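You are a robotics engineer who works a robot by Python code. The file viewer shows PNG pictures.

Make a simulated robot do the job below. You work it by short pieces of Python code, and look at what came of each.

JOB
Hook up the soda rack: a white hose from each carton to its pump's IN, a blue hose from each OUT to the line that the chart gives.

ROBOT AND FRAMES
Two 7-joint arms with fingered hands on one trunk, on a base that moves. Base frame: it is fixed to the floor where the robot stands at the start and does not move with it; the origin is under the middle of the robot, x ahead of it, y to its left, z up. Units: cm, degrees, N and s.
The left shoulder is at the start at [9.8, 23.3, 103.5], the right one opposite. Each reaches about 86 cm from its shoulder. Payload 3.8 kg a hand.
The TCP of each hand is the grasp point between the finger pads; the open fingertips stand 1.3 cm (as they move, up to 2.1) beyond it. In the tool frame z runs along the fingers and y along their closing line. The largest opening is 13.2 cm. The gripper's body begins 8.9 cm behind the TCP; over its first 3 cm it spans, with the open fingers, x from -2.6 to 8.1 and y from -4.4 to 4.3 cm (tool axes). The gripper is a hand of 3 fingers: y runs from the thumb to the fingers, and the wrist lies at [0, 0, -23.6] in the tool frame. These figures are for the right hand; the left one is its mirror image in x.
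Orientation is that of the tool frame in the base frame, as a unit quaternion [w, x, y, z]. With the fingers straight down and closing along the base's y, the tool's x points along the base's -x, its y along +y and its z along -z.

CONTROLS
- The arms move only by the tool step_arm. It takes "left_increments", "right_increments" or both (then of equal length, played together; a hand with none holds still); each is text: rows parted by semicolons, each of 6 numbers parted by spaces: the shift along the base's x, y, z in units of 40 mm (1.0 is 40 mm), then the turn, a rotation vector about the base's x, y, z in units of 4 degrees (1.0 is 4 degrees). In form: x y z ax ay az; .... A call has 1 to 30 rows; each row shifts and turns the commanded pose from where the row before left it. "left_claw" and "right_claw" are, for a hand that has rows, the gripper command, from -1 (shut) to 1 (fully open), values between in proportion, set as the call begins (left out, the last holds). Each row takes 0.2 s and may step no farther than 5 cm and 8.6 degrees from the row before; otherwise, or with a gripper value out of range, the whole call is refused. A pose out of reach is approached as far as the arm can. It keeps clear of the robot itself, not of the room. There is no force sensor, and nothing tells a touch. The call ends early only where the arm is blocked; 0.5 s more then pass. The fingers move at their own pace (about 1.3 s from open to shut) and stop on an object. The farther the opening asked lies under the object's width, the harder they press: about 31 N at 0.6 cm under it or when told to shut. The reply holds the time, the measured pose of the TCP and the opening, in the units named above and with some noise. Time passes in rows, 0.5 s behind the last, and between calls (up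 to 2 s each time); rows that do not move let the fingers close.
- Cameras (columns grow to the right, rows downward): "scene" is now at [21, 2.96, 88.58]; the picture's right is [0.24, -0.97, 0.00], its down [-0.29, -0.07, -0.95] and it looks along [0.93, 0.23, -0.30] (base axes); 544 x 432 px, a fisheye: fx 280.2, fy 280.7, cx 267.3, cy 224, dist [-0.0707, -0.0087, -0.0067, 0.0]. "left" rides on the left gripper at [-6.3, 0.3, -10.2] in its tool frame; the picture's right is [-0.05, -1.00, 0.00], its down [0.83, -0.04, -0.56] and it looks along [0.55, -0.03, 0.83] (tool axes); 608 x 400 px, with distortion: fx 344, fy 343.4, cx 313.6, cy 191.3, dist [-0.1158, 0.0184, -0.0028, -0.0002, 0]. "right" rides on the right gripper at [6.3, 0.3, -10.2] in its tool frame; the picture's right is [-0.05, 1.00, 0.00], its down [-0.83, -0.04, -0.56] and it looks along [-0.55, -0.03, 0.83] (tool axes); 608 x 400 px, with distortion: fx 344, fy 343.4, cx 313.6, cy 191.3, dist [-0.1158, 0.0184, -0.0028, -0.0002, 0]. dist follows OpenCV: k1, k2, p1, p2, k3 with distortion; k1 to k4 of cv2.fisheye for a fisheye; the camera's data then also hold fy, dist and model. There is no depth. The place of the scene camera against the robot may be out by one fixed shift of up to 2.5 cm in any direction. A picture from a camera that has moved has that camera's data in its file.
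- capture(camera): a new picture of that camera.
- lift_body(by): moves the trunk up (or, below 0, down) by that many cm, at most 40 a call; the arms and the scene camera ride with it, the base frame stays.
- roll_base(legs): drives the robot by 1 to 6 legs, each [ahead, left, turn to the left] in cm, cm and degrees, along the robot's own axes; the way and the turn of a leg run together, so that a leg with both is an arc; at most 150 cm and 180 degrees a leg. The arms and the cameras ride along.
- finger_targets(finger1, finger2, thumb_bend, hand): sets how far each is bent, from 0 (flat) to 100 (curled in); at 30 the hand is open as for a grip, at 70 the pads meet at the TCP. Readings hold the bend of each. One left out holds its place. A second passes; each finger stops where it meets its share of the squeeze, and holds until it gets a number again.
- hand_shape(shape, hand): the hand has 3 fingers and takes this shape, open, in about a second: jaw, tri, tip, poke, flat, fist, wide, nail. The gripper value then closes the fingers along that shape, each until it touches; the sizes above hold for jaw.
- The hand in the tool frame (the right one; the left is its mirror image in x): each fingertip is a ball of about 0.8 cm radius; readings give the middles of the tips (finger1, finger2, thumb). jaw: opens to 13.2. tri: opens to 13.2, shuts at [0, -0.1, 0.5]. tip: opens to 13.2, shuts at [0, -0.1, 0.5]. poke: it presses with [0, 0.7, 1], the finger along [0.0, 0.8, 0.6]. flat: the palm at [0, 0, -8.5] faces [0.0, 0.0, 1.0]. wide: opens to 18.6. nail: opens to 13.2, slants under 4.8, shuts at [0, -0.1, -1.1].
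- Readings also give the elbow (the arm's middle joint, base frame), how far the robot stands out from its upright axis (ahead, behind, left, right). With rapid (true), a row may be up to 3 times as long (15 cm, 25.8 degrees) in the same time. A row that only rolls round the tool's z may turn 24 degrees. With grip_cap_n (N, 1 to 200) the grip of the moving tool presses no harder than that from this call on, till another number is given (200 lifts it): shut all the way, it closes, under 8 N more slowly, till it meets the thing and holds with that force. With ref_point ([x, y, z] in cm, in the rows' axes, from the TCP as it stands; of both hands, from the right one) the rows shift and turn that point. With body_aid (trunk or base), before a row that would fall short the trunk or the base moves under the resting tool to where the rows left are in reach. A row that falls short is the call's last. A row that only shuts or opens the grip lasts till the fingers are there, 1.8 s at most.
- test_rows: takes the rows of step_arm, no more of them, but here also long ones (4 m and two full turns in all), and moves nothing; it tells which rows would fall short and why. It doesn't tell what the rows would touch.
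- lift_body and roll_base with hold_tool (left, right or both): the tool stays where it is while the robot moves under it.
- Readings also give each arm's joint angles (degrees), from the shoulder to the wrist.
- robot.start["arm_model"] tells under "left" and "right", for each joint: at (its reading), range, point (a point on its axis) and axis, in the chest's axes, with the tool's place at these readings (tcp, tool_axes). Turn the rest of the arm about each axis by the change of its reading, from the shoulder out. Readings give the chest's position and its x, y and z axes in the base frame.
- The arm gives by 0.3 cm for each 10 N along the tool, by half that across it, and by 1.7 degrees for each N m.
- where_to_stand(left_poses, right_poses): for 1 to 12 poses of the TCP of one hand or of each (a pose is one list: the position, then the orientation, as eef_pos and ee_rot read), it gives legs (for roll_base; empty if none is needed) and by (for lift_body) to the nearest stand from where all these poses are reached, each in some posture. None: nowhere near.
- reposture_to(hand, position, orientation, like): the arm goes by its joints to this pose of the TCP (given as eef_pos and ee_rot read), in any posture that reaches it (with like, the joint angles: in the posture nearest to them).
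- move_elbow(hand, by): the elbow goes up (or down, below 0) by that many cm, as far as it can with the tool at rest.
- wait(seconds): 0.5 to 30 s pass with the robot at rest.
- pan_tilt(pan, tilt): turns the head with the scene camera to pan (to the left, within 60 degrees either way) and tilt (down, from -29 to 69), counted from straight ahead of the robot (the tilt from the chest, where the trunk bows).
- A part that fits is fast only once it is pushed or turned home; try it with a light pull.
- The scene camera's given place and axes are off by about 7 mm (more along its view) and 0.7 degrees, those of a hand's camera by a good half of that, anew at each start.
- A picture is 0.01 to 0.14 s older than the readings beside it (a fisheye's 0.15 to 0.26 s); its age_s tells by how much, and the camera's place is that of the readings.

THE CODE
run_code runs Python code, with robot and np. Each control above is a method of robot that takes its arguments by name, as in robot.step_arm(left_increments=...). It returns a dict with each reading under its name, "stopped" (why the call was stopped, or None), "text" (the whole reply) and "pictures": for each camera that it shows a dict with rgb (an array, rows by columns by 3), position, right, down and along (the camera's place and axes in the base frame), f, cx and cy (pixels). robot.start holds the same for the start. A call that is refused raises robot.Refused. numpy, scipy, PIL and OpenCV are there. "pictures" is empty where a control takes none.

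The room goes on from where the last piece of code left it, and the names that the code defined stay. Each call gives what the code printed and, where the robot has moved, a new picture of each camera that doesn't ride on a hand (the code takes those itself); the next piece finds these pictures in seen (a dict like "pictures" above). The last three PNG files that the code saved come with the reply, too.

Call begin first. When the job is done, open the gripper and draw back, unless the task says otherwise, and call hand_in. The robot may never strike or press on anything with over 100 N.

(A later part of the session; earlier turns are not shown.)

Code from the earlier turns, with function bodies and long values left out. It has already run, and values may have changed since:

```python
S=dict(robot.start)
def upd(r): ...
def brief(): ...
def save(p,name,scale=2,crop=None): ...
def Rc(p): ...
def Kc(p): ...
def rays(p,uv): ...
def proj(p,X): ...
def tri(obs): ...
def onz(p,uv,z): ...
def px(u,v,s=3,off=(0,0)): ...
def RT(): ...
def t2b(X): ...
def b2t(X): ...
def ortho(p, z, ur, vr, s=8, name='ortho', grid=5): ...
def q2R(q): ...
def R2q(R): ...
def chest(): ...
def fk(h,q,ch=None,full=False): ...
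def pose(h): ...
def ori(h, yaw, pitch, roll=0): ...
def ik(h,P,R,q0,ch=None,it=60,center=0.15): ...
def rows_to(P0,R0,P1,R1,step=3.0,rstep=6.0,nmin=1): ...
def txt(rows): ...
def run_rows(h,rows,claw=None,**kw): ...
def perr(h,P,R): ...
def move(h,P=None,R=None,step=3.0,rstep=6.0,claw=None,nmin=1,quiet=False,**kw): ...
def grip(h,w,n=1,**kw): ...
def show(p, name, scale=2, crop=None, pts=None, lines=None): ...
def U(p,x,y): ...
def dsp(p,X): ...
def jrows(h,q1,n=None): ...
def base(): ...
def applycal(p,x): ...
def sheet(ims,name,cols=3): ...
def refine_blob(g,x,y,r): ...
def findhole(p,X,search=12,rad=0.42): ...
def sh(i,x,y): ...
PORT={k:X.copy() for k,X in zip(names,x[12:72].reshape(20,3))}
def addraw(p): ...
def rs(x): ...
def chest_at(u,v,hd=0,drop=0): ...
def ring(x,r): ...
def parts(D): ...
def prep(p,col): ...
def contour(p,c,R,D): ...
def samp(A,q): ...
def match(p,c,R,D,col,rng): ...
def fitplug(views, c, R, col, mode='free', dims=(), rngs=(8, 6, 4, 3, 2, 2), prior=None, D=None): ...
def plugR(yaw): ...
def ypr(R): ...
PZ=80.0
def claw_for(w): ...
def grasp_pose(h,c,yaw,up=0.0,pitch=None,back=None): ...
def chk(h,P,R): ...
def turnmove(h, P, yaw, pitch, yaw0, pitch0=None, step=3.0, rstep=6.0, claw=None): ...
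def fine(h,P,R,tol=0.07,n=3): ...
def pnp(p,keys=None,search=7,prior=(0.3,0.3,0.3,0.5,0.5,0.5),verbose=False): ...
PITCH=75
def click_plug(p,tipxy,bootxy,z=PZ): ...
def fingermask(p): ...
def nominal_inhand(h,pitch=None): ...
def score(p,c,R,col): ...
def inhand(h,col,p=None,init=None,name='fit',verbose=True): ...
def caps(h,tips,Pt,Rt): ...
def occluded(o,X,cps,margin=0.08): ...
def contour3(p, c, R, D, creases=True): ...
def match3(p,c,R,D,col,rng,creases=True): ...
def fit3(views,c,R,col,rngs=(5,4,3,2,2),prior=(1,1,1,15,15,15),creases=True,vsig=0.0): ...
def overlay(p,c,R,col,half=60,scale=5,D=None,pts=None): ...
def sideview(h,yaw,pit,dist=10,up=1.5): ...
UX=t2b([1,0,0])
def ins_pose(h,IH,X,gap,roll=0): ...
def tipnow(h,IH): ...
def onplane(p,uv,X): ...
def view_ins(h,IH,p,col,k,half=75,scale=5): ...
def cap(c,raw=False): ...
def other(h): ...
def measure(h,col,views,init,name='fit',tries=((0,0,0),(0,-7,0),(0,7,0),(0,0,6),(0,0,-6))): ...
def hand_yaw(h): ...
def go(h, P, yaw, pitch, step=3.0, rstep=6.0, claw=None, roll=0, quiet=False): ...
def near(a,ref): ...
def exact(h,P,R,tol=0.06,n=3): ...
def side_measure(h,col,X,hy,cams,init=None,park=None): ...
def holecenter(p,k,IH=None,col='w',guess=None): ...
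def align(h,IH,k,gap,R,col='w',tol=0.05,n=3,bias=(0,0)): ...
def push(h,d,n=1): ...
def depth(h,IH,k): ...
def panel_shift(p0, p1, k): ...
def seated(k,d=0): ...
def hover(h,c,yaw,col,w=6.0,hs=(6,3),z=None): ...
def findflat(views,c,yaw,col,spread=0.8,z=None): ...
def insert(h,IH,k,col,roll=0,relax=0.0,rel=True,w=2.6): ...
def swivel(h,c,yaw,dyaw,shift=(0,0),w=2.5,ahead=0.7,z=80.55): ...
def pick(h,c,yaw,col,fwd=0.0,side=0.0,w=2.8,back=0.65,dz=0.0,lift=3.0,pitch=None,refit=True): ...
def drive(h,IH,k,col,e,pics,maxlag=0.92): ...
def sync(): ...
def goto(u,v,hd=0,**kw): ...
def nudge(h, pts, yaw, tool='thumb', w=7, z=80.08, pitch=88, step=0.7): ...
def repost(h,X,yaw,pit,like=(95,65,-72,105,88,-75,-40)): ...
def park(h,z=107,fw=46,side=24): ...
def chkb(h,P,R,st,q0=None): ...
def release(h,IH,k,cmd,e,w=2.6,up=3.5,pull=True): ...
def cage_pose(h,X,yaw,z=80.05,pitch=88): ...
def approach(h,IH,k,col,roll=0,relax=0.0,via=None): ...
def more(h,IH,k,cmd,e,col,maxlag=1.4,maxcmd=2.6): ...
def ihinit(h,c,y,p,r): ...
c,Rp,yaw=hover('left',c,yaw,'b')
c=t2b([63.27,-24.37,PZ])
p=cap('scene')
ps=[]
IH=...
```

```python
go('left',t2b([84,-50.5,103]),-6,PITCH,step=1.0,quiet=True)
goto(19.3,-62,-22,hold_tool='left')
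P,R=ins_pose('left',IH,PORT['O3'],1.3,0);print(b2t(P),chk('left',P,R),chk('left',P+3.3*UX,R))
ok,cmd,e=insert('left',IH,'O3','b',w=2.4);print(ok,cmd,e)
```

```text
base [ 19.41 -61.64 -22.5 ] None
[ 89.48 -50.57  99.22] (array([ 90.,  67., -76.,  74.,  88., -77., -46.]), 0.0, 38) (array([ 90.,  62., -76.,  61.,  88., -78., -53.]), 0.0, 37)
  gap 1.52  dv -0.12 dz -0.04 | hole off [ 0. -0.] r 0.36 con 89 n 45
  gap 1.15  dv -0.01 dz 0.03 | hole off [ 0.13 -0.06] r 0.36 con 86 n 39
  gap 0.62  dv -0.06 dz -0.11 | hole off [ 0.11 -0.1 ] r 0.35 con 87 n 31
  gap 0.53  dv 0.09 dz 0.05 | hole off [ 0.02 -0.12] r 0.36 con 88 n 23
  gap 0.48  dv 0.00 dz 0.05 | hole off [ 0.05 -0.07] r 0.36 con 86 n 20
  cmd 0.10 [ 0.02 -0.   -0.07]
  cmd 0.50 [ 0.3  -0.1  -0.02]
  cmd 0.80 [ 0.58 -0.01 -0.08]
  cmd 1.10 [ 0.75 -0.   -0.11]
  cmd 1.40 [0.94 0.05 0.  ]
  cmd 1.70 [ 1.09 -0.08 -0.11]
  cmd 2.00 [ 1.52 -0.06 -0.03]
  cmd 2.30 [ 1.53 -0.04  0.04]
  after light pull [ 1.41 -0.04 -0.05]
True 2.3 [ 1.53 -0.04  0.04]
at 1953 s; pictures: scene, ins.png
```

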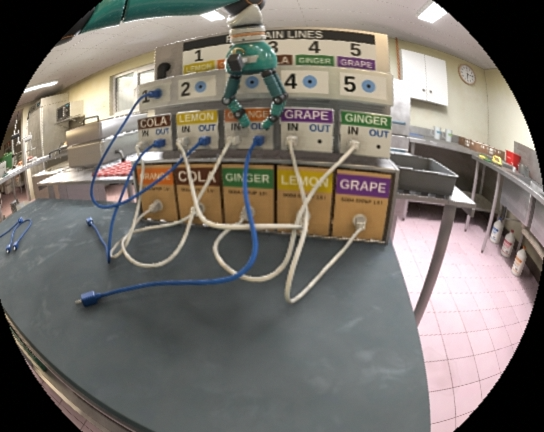

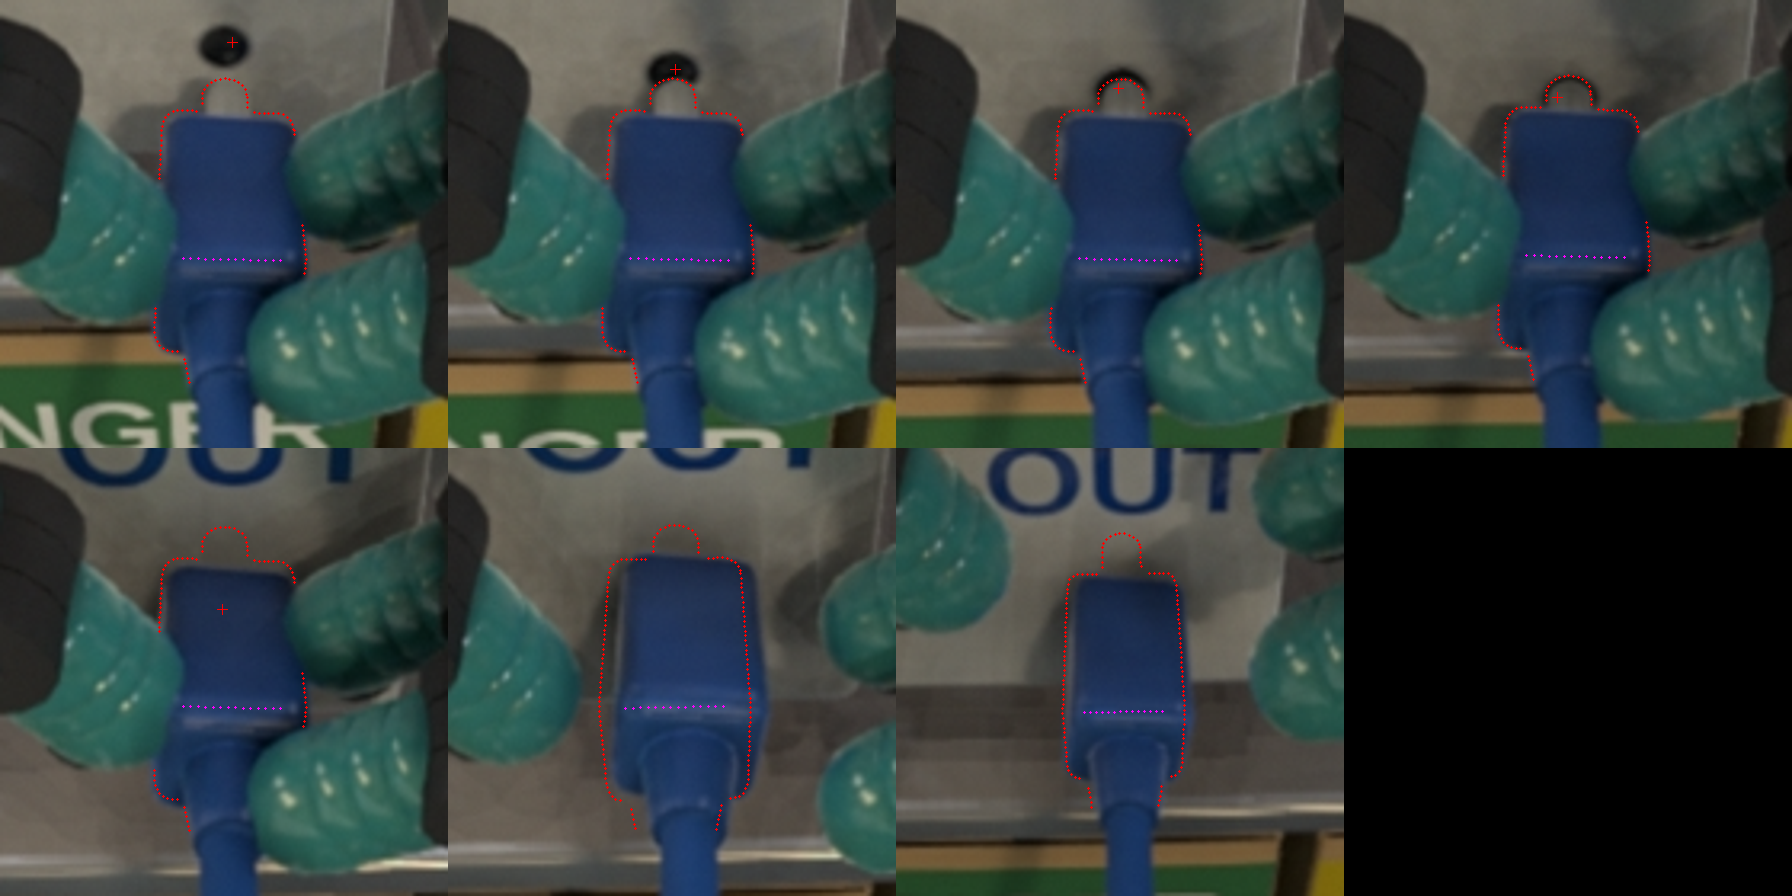

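```python
go('left',t2b([76,-49,111]),0,PITCH,step=2,quiet=True)
park('left',z=110);goto(16,-40,-15);goto(19,-16,-15)
c=t2b([87.7,-3.6,PZ]);yaw=62
for up in (6,3,0): print(chk('left',*grasp_pose('left',c,yaw,up)))
go('left',t2b([80,-2,98]),40,PITCH,claw=1,quiet=True);upd(robot.wait(seconds=0.5));p=cap('left');show(p,'l',2,pts=[c])
```

```text
base [ 15.92 -40.31 -14.6 ] None
base [ 19.4  -15.58 -14.5 ] None
(array([ 87.,  38., -80.,  46.,  79., -82.,  15.]), 0.0, 33)
(array([ 84.,  35., -79.,  42.,  77., -80.,  14.]), 0.0, 35)
(array([ 82.,  32., -79.,  37.,  75., -77.,  12.]), 0.0, 35)
at 1966 s; pictures: scene, l.png
```

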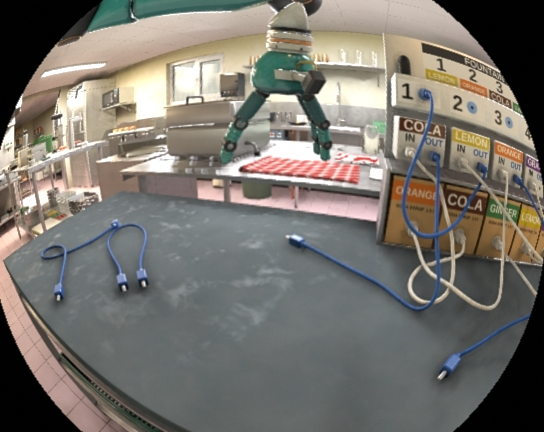

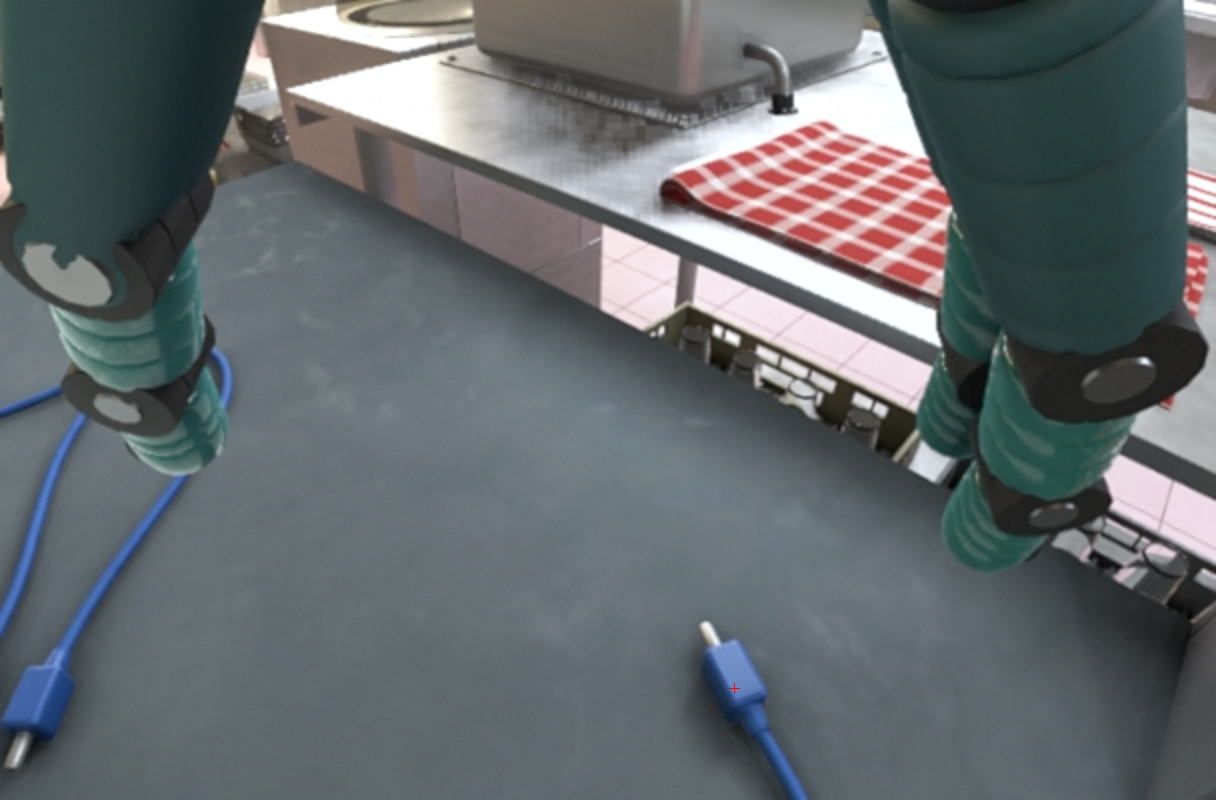

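```python
c,yaw=click_plug(p,(703,622),(762,735))
c,Rp,yaw=hover('left',c,yaw,'b');print(b2t(c),yaw)
vs=pick('left',c,yaw,'b')
```

```text
click [88.03 -3.21 80.  ] 61.9 len 5.34
  view [88.01 -3.25 80.  ] [61.15  0.05 -1.15] sc 0.84
  view [87.9  -3.44 79.99] [61.51  0.18  0.75] sc 0.75
q [84.3, 34.6, -79.9, 40.5, 77.4, -79.3, 11.9]
[87.95 -3.35 80.  ] 61.330624594345664
  view [87.88 -3.46 80.01] [61.31  0.47 -0.74] sc 0.65
  correction (fwd,left,up) [-0.14  0.04 -0.02] yaw -0.0
  view [87.81 -3.44 80.03] [61.06  0.66 -0.92] sc 0.66
  correction (fwd,left,up) [-0.09 -0.02  0.06] yaw -0.2
closed [[-1.23, 1.34, 0.4], [1.24, 1.53, 0.51], [-0.02, -1.11, 0.28]] 1.2
at 1976 s; pictures: scene, fit.png, pick.png
```

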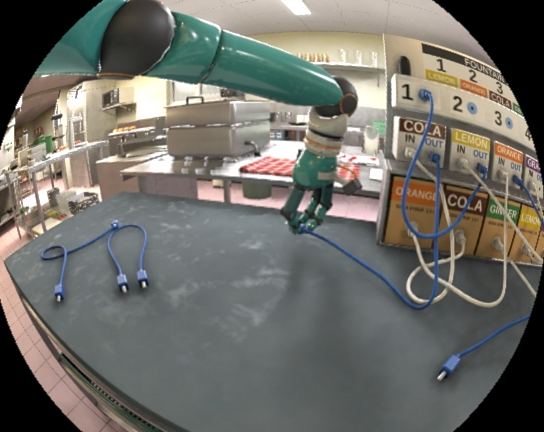

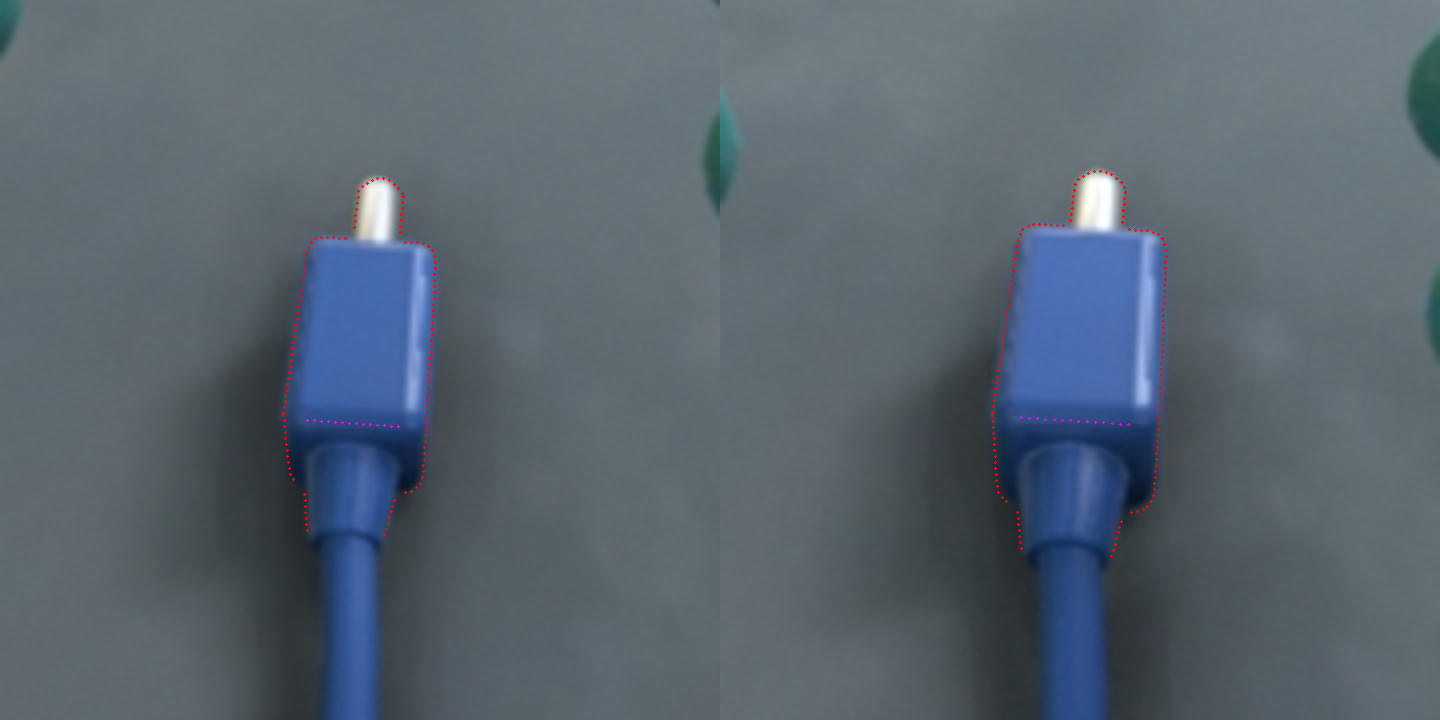

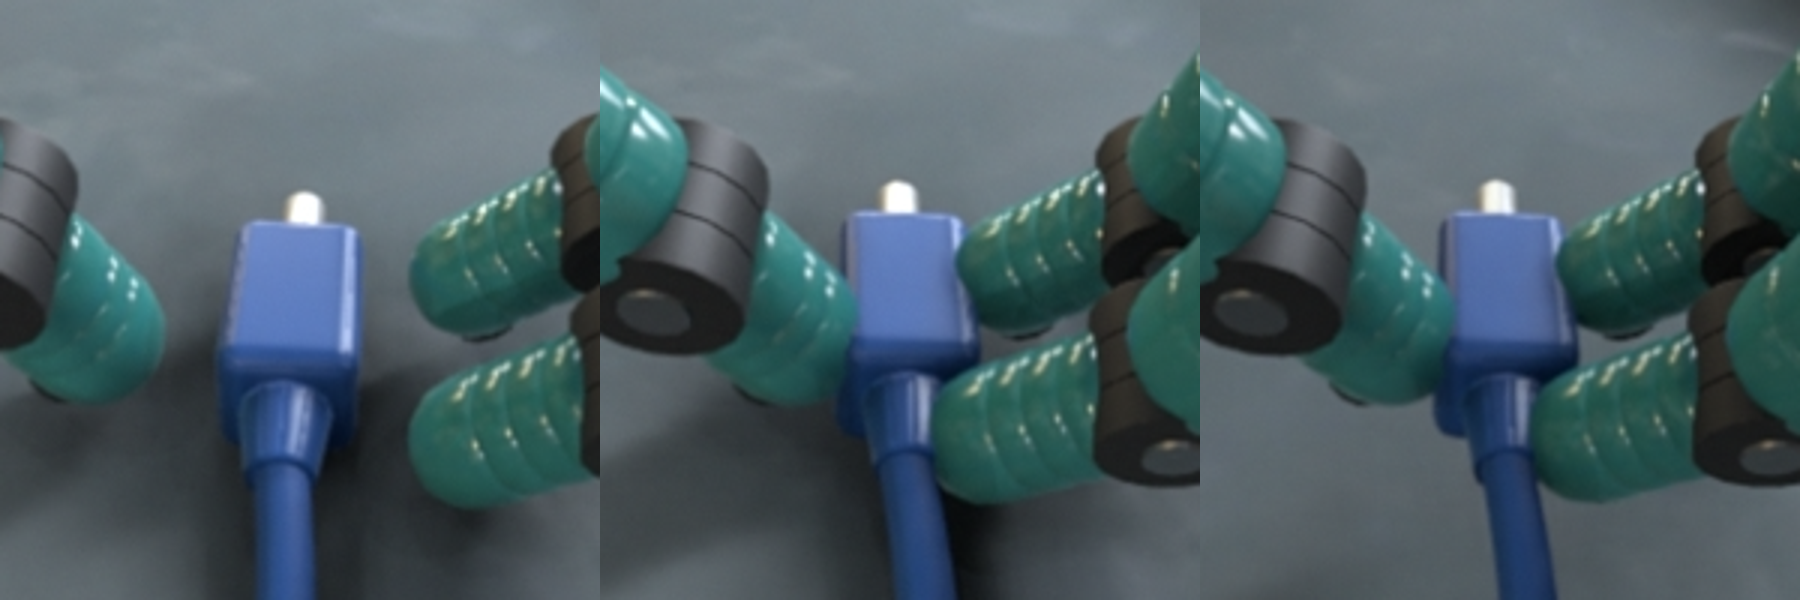

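```python
upd(robot.pan_tilt(pan=0,tilt=22));ps=[]
go('left',t2b([76,-8,93]),45,PITCH,step=1.2,quiet=True)
go('left',t2b([68,-18,101]),20,PITCH,step=1.2,quiet=True);ps.append(cap('scene'))
goto(19,-36,-20,hold_tool='left');upd(robot.pan_tilt(pan=25,tilt=18))
go('left',t2b([68,-30,104]),0,PITCH,step=1.0,quiet=True);ps.append(cap('scene'))
goto(19.3,-47,-22,hold_tool='left')
go('left',t2b([72,-38,106]),-15,PITCH,step=1.0,quiet=True);ps.append(cap('scene'))
go('left',t2b([77,-43,107]),-25,PITCH,step=1.0,quiet=True);ps.append(cap('scene'))
sheet([show(q,None,2.3,(70,40,480,360)) for q in ps],'s',2)
```

```text
base [ 18.34 -35.67 -20.3 ] None
base [ 19.4  -47.28 -21.6 ] None
at 2001 s; pictures: scene, s.png
```

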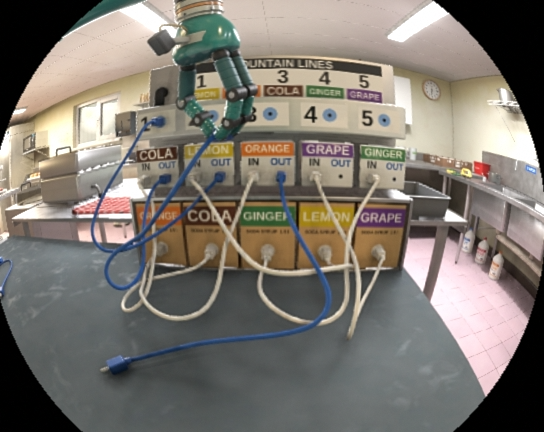

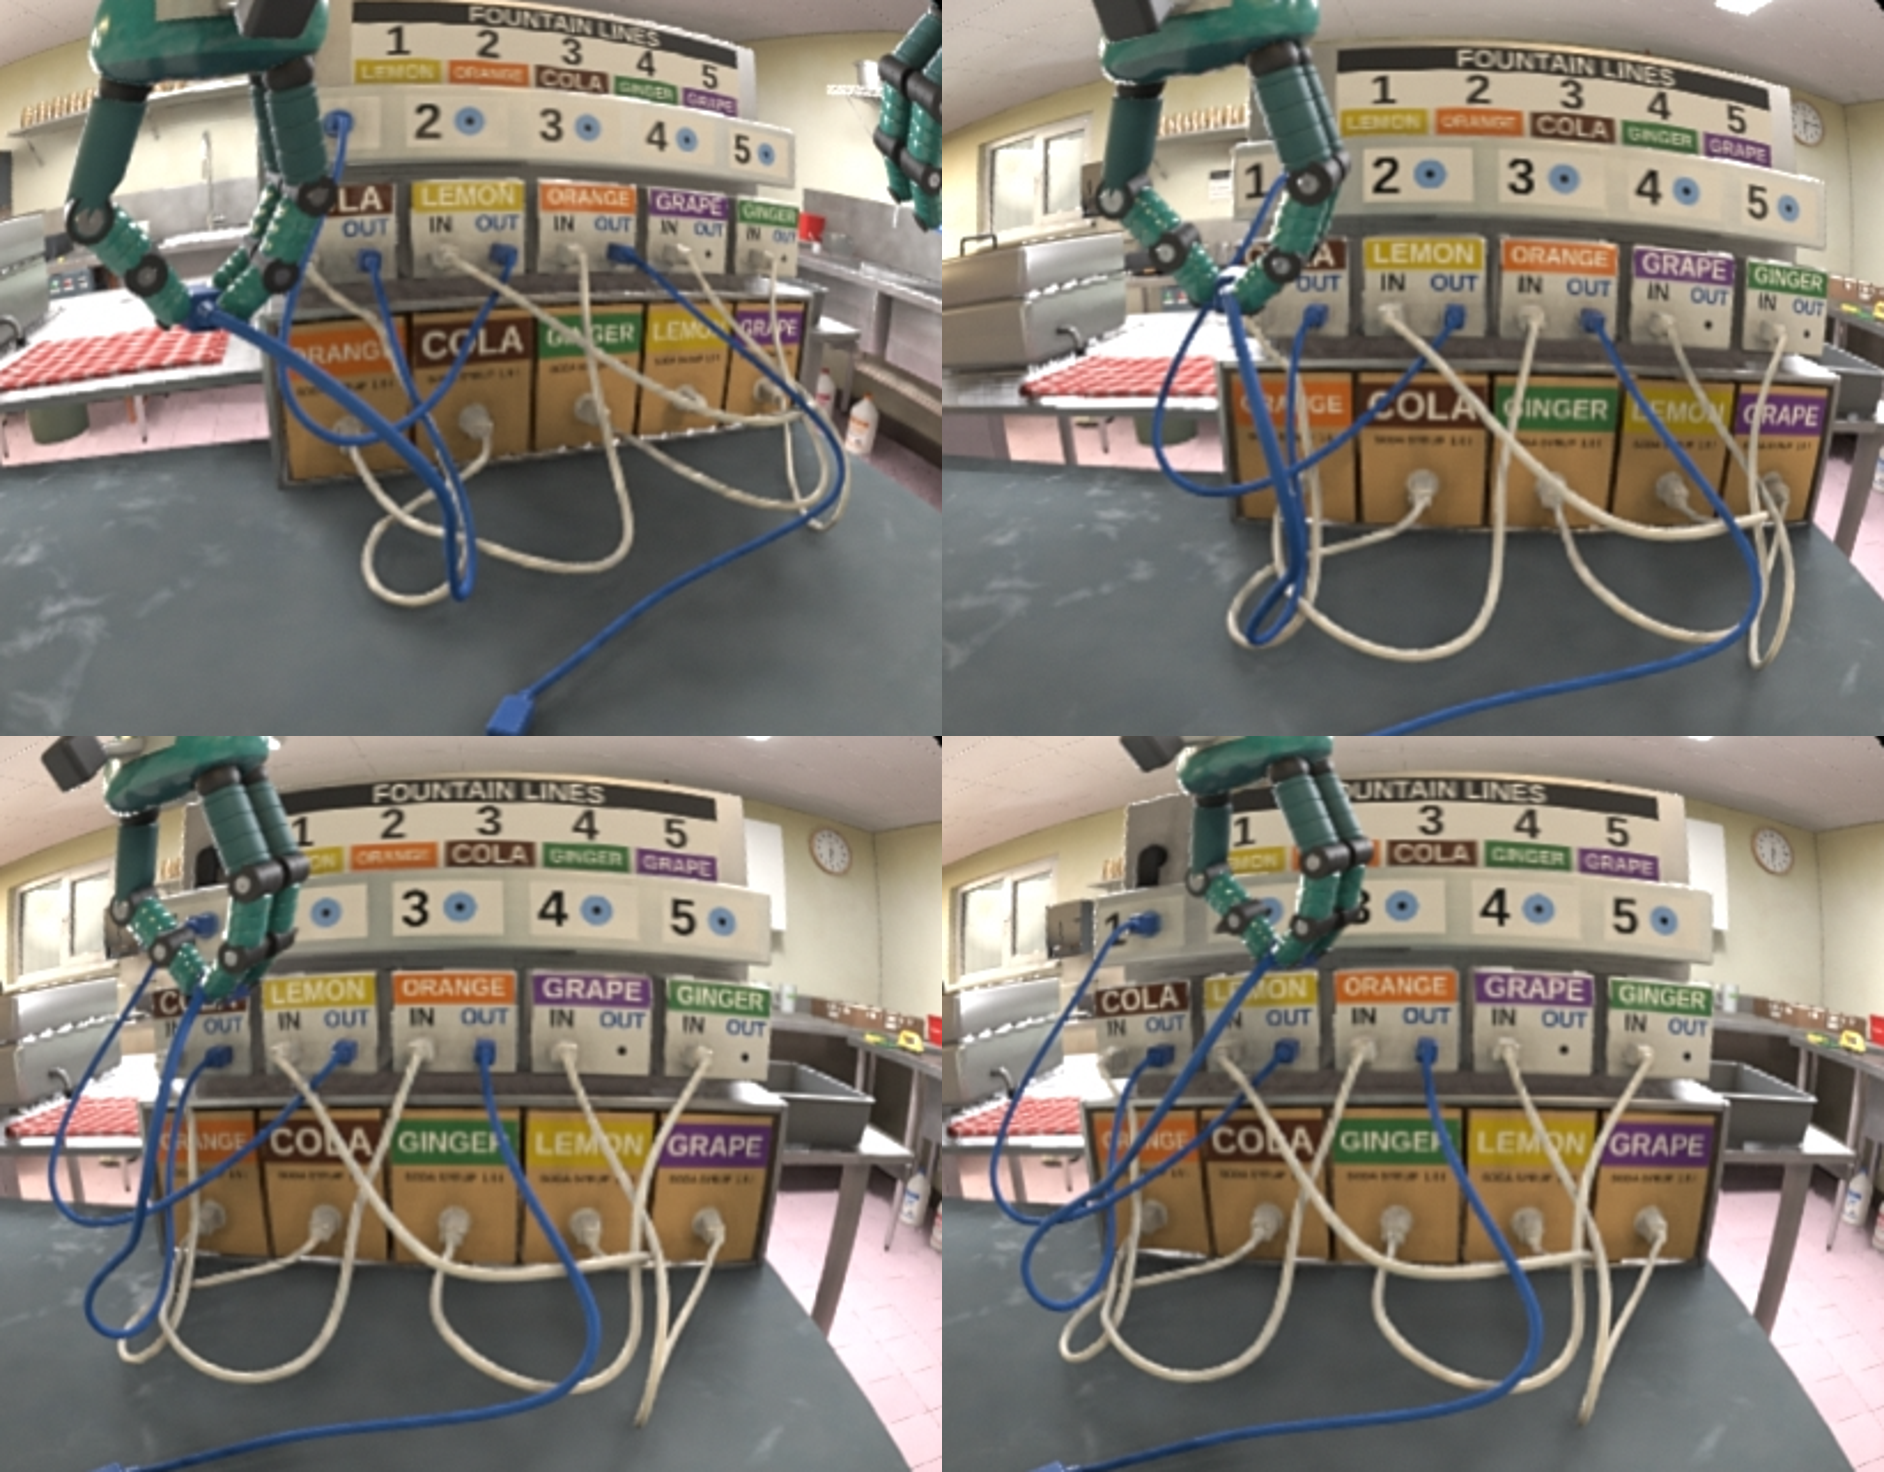

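```python
IH,views=side_measure('left','b',(77,-43,107),-27,[(66,50,10,2),(74,62,9,3)],init=ihinit('left',[0.72,0.08,1.0],6,-2,5))
park('right');ps=[]
go('left',t2b([82,-46,109]),-12,PITCH,step=0.8,quiet=True);ps.append(cap('scene'))
goto(19.3,-58,-29,hold_tool='left');upd(robot.pan_tilt(pan=42,tilt=15))
go('left',t2b([87,-48.4,111]),-6,PITCH,step=0.8,quiet=True);ps.append(cap('scene'))
sheet([show(q,None,2.6,(70,60,420,340)) for q in ps],'s',2)
P,R=ins_pose('left',IH,PORT['L3'],1.3,0);print(b2t(P),chk('left',P,R),chk('left',P+3.3*UX,R))
```

```text
sc 0.71 c [0.7  0.09 0.93] tip [ 3.43 -0.22  1.43] ypr [ 6.39 -4.64  4.36] off 0.05
  sc 0.70 c [0.7  0.09 0.94] tip [ 3.43 -0.22  1.43] ypr [ 6.39 -4.76  4.63] off 0.05
  sc 0.70 c [0.7  0.09 0.93] tip [ 3.43 -0.22  1.43] ypr [ 6.38 -4.76  4.55] off 0.05
base [ 19.9  -57.98 -29.1 ] None
[ 91.18 -48.26 110.81] (array([101.,  72., -75.,  64.,  94., -93., -54.]), 0.0, 22) (array([101.,  66., -74.,  48.,  92., -94., -62.]), 0.0, 21)
at 2022 s; pictures: scene, fit.png, s.png
```

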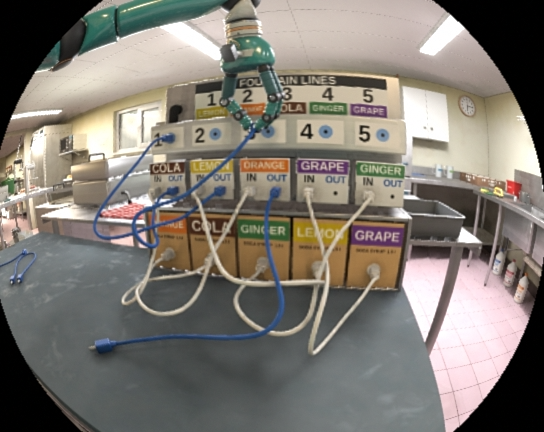

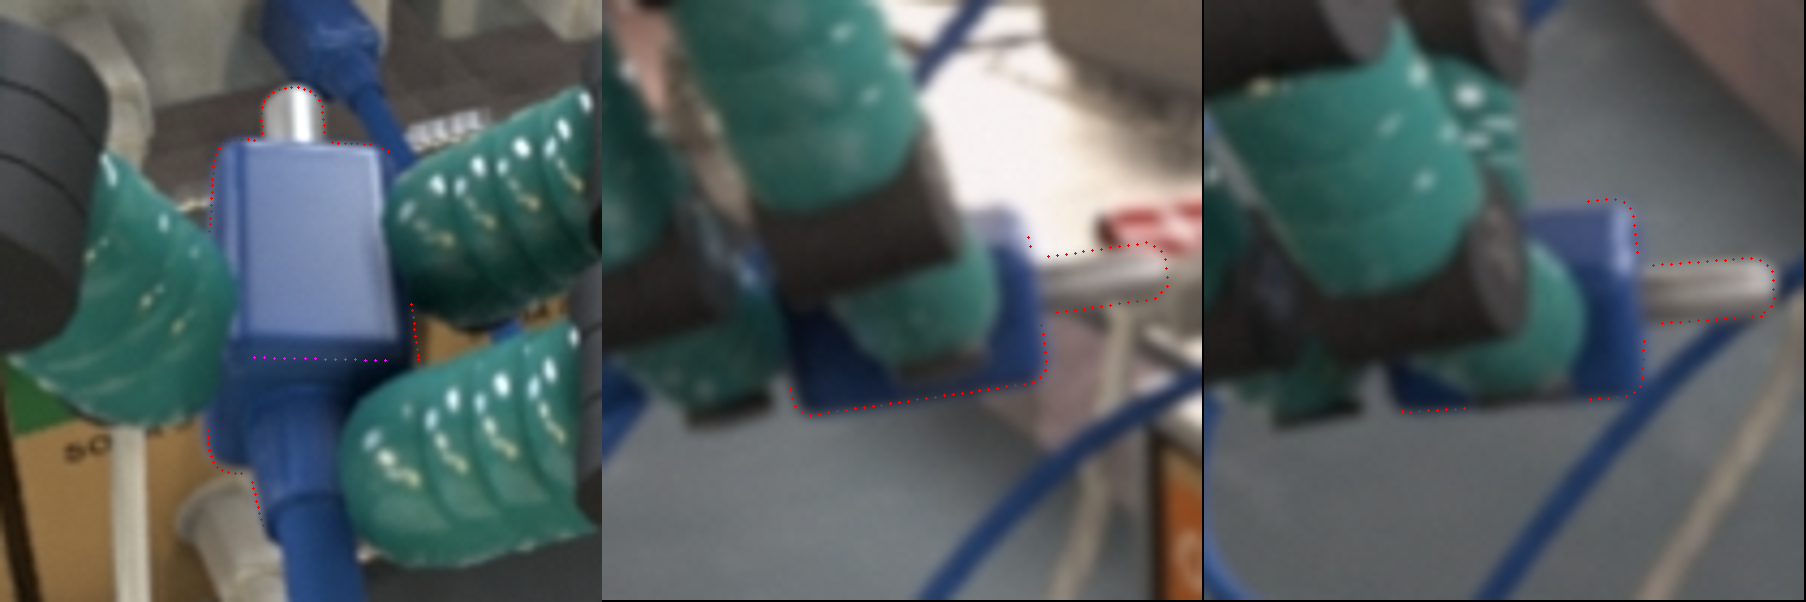

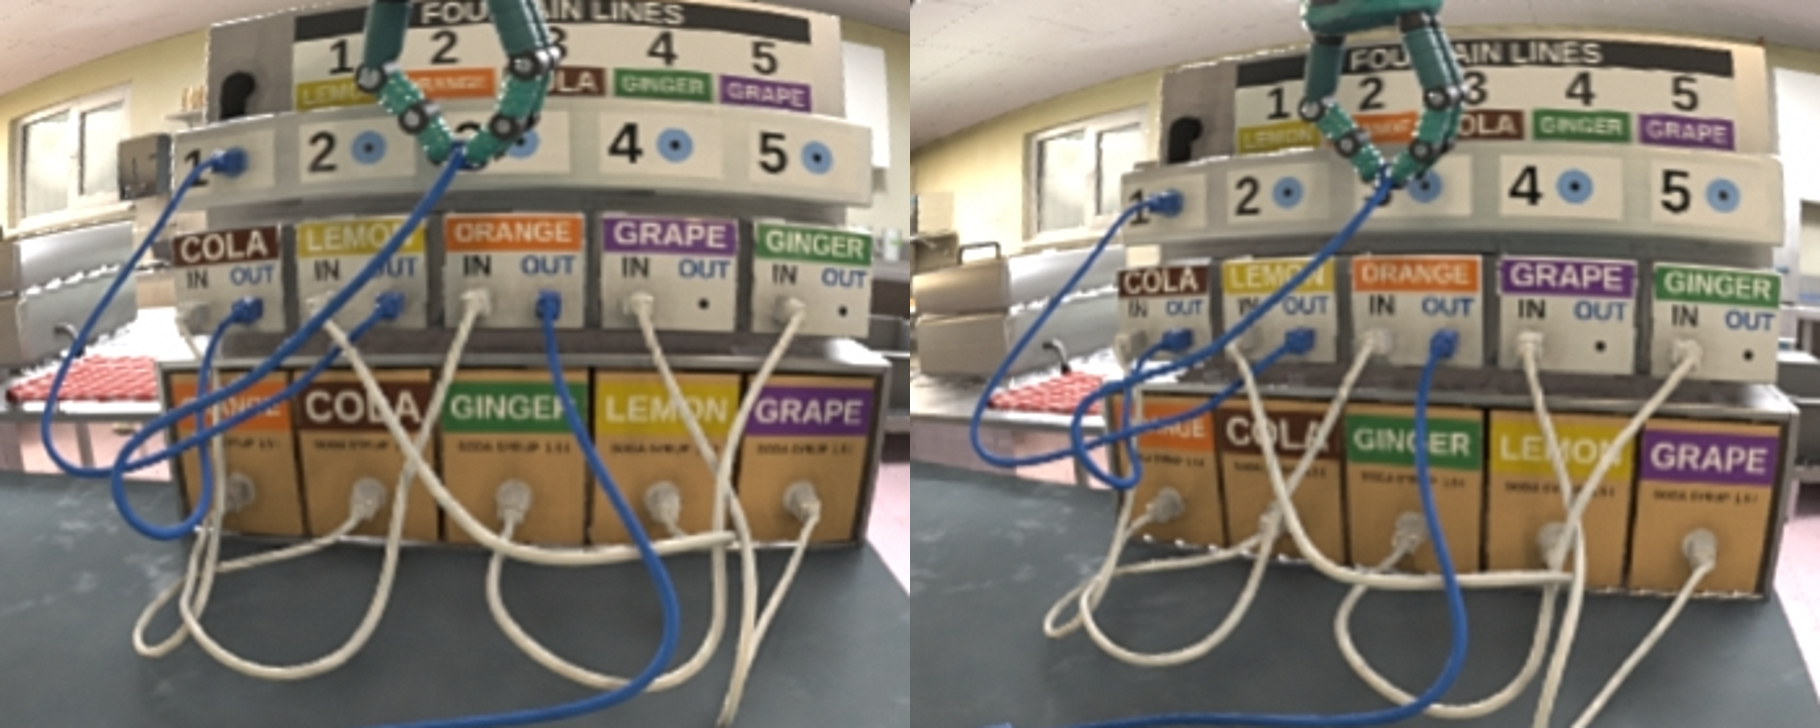

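```python
IH=(IH[0]+0.06*np.array([0.53,-0.02,0.85]),IH[1])
ok,cmd,e=insert('left',IH,'L3','b');print(ok,cmd,e)
```

```text
gap 1.33  dv -0.07 dz 0.08 | hole off [-0.06 -0.01] r 0.34 con 79 n 45
  gap 1.29  dv 0.02 dz 0.04 | hole off [-0.15 -0.07] r 0.34 con 79 n 45
  gap 0.48  dv -0.07 dz -0.09 | hole off [-0.04 -0.  ] r 0.35 con 78 n 30
  gap 0.52  dv -0.03 dz -0.01 | hole off [-0.03  0.  ] r 0.35 con 82 n 28
  cmd 0.10 [ 0.06 -0.06 -0.05]
  cmd 0.50 [ 0.38 -0.   -0.09]
  cmd 0.80 [ 0.76  0.07 -0.06]
  cmd 1.10 [ 0.77  0.05 -0.09]
  cmd 1.40 [ 0.9   0.01 -0.06]
  cmd 1.70 [1.18 0.04 0.03]
  cmd 2.00 [ 1.41  0.05 -0.01]
  cmd 2.30 [1.45 0.01 0.03]
  after light pull [1.32 0.13 0.03]
True 2.3 [1.45 0.01 0.03]
at 2036 s; pictures: scene, ins.png
```

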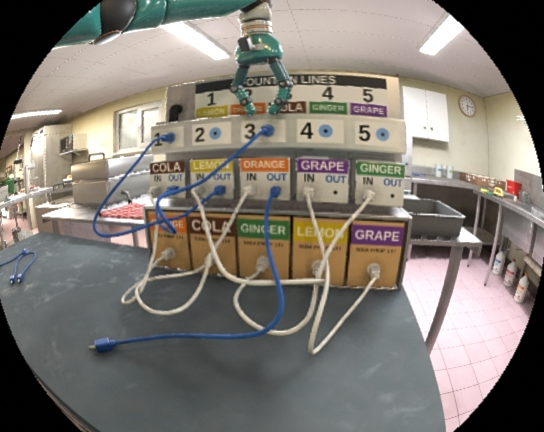

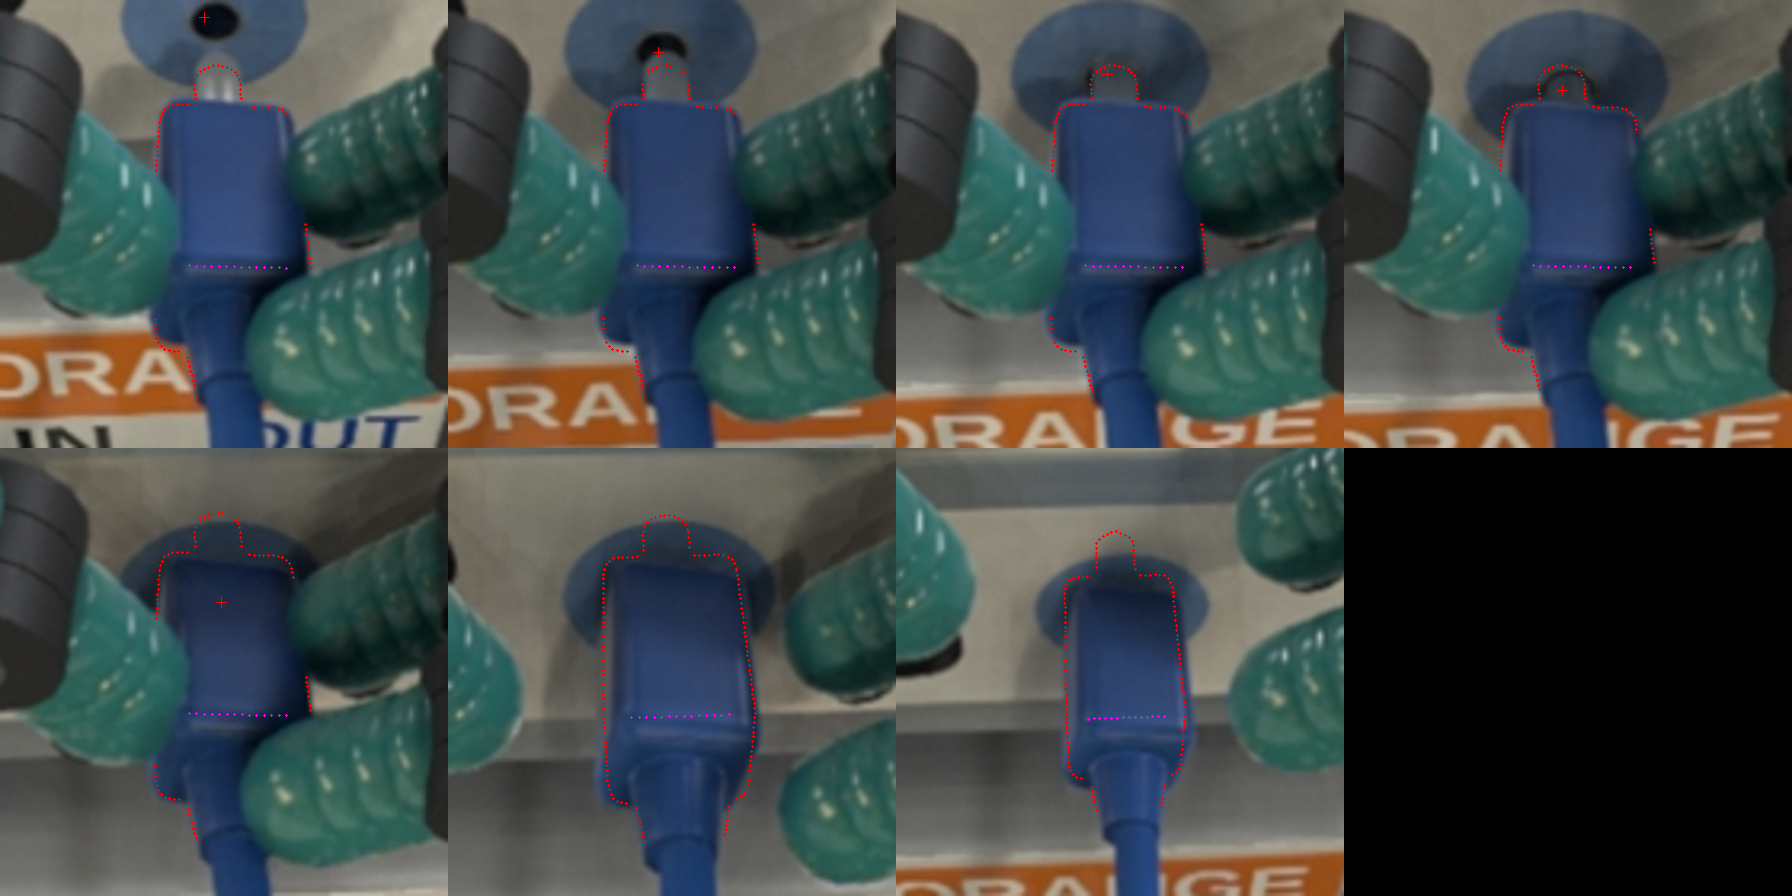

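```python
go('left',t2b([76,-48,119]),-10,68,step=2,quiet=True)
park('left',z=110);goto(14,-42,0)
upd(robot.pan_tilt(pan=0,tilt=24));p=cap('scene');ortho(p,79.9,(47,95),(-80,0),12,'o')
go('left',t2b([57,-30,97]),100,80,claw=1,quiet=True);upd(robot.wait(seconds=0.5));p=cap('left');show(p,'l',2)
```

```text
base [ 13.43 -41.7    0.1 ] None
at 2050 s; pictures: scene, o.png, l.png
```

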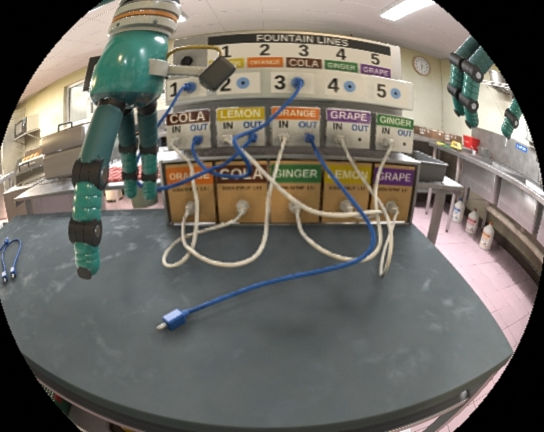

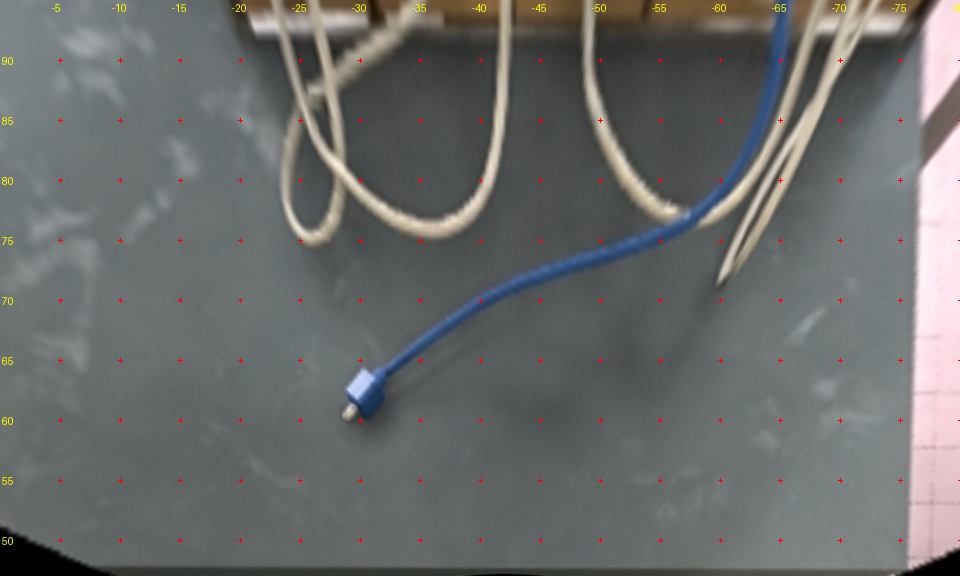

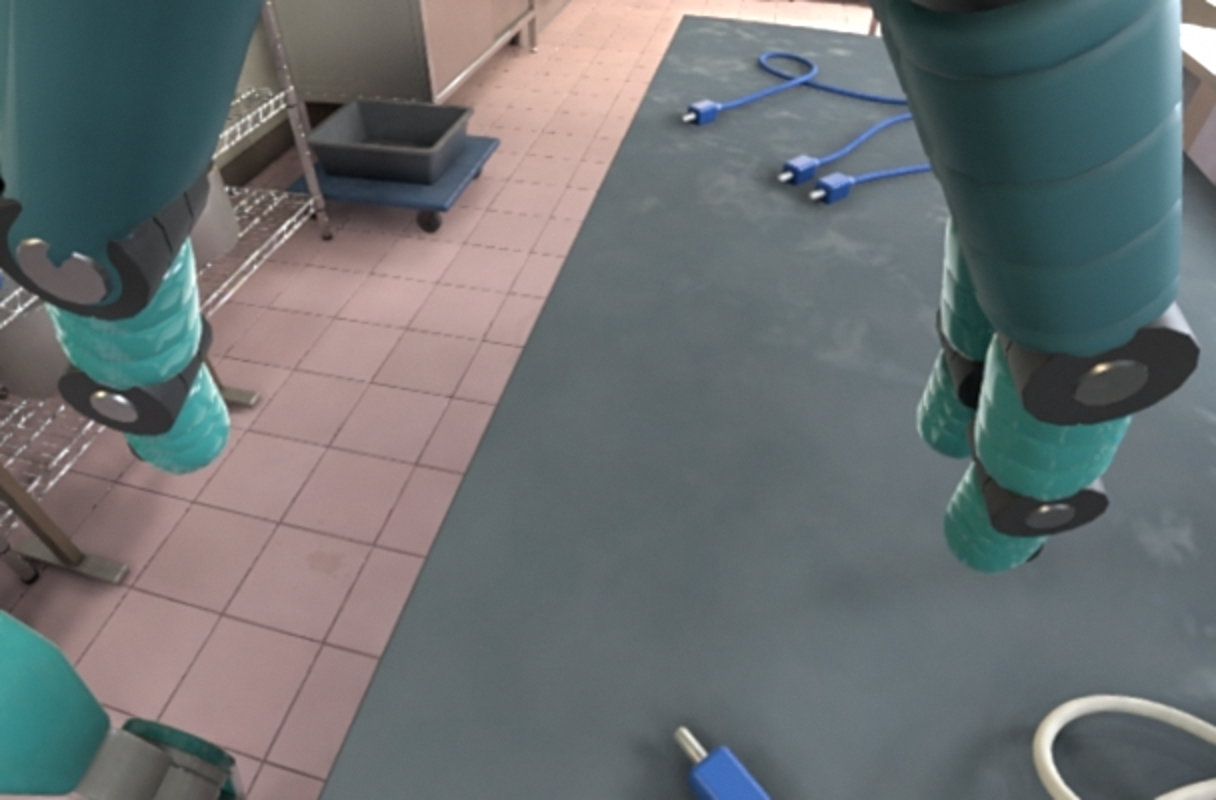

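```python
c=t2b([62.3,-30.4,PZ]);yaw=140
go('left',t2b([61,-30,92]),yaw,PITCH,claw=claw_for(6),quiet=True)
c,Rp,yaw=hover('left',c,yaw,'b');print(b2t(c),yaw)
vs=pick('left',c,yaw,'b')
```

```text
view [ 62.61 -29.93  80.  ] [139.27   0.08   0.11] sc 0.85
  view [ 62.62 -30.06  80.  ] [139.16   0.14   0.12] sc 0.85
q [86.0, 31.0, -80.9, 68.0, 89.9, -91.0, 104.3]
[ 62.61 -29.99  80.  ] 139.2137839065393
  view [ 62.64 -30.05  80.04] [139.59   0.45   0.05] sc 0.75
  correction (fwd,left,up) [ 0.01 -0.07  0.02] yaw 0.4
closed [[-1.13, 1.15, 0.49], [1.22, 1.43, 0.47], [-0.04, -1.29, 0.35]] 1.29
at 2062 s; pictures: scene, fit.png, pick.png
```

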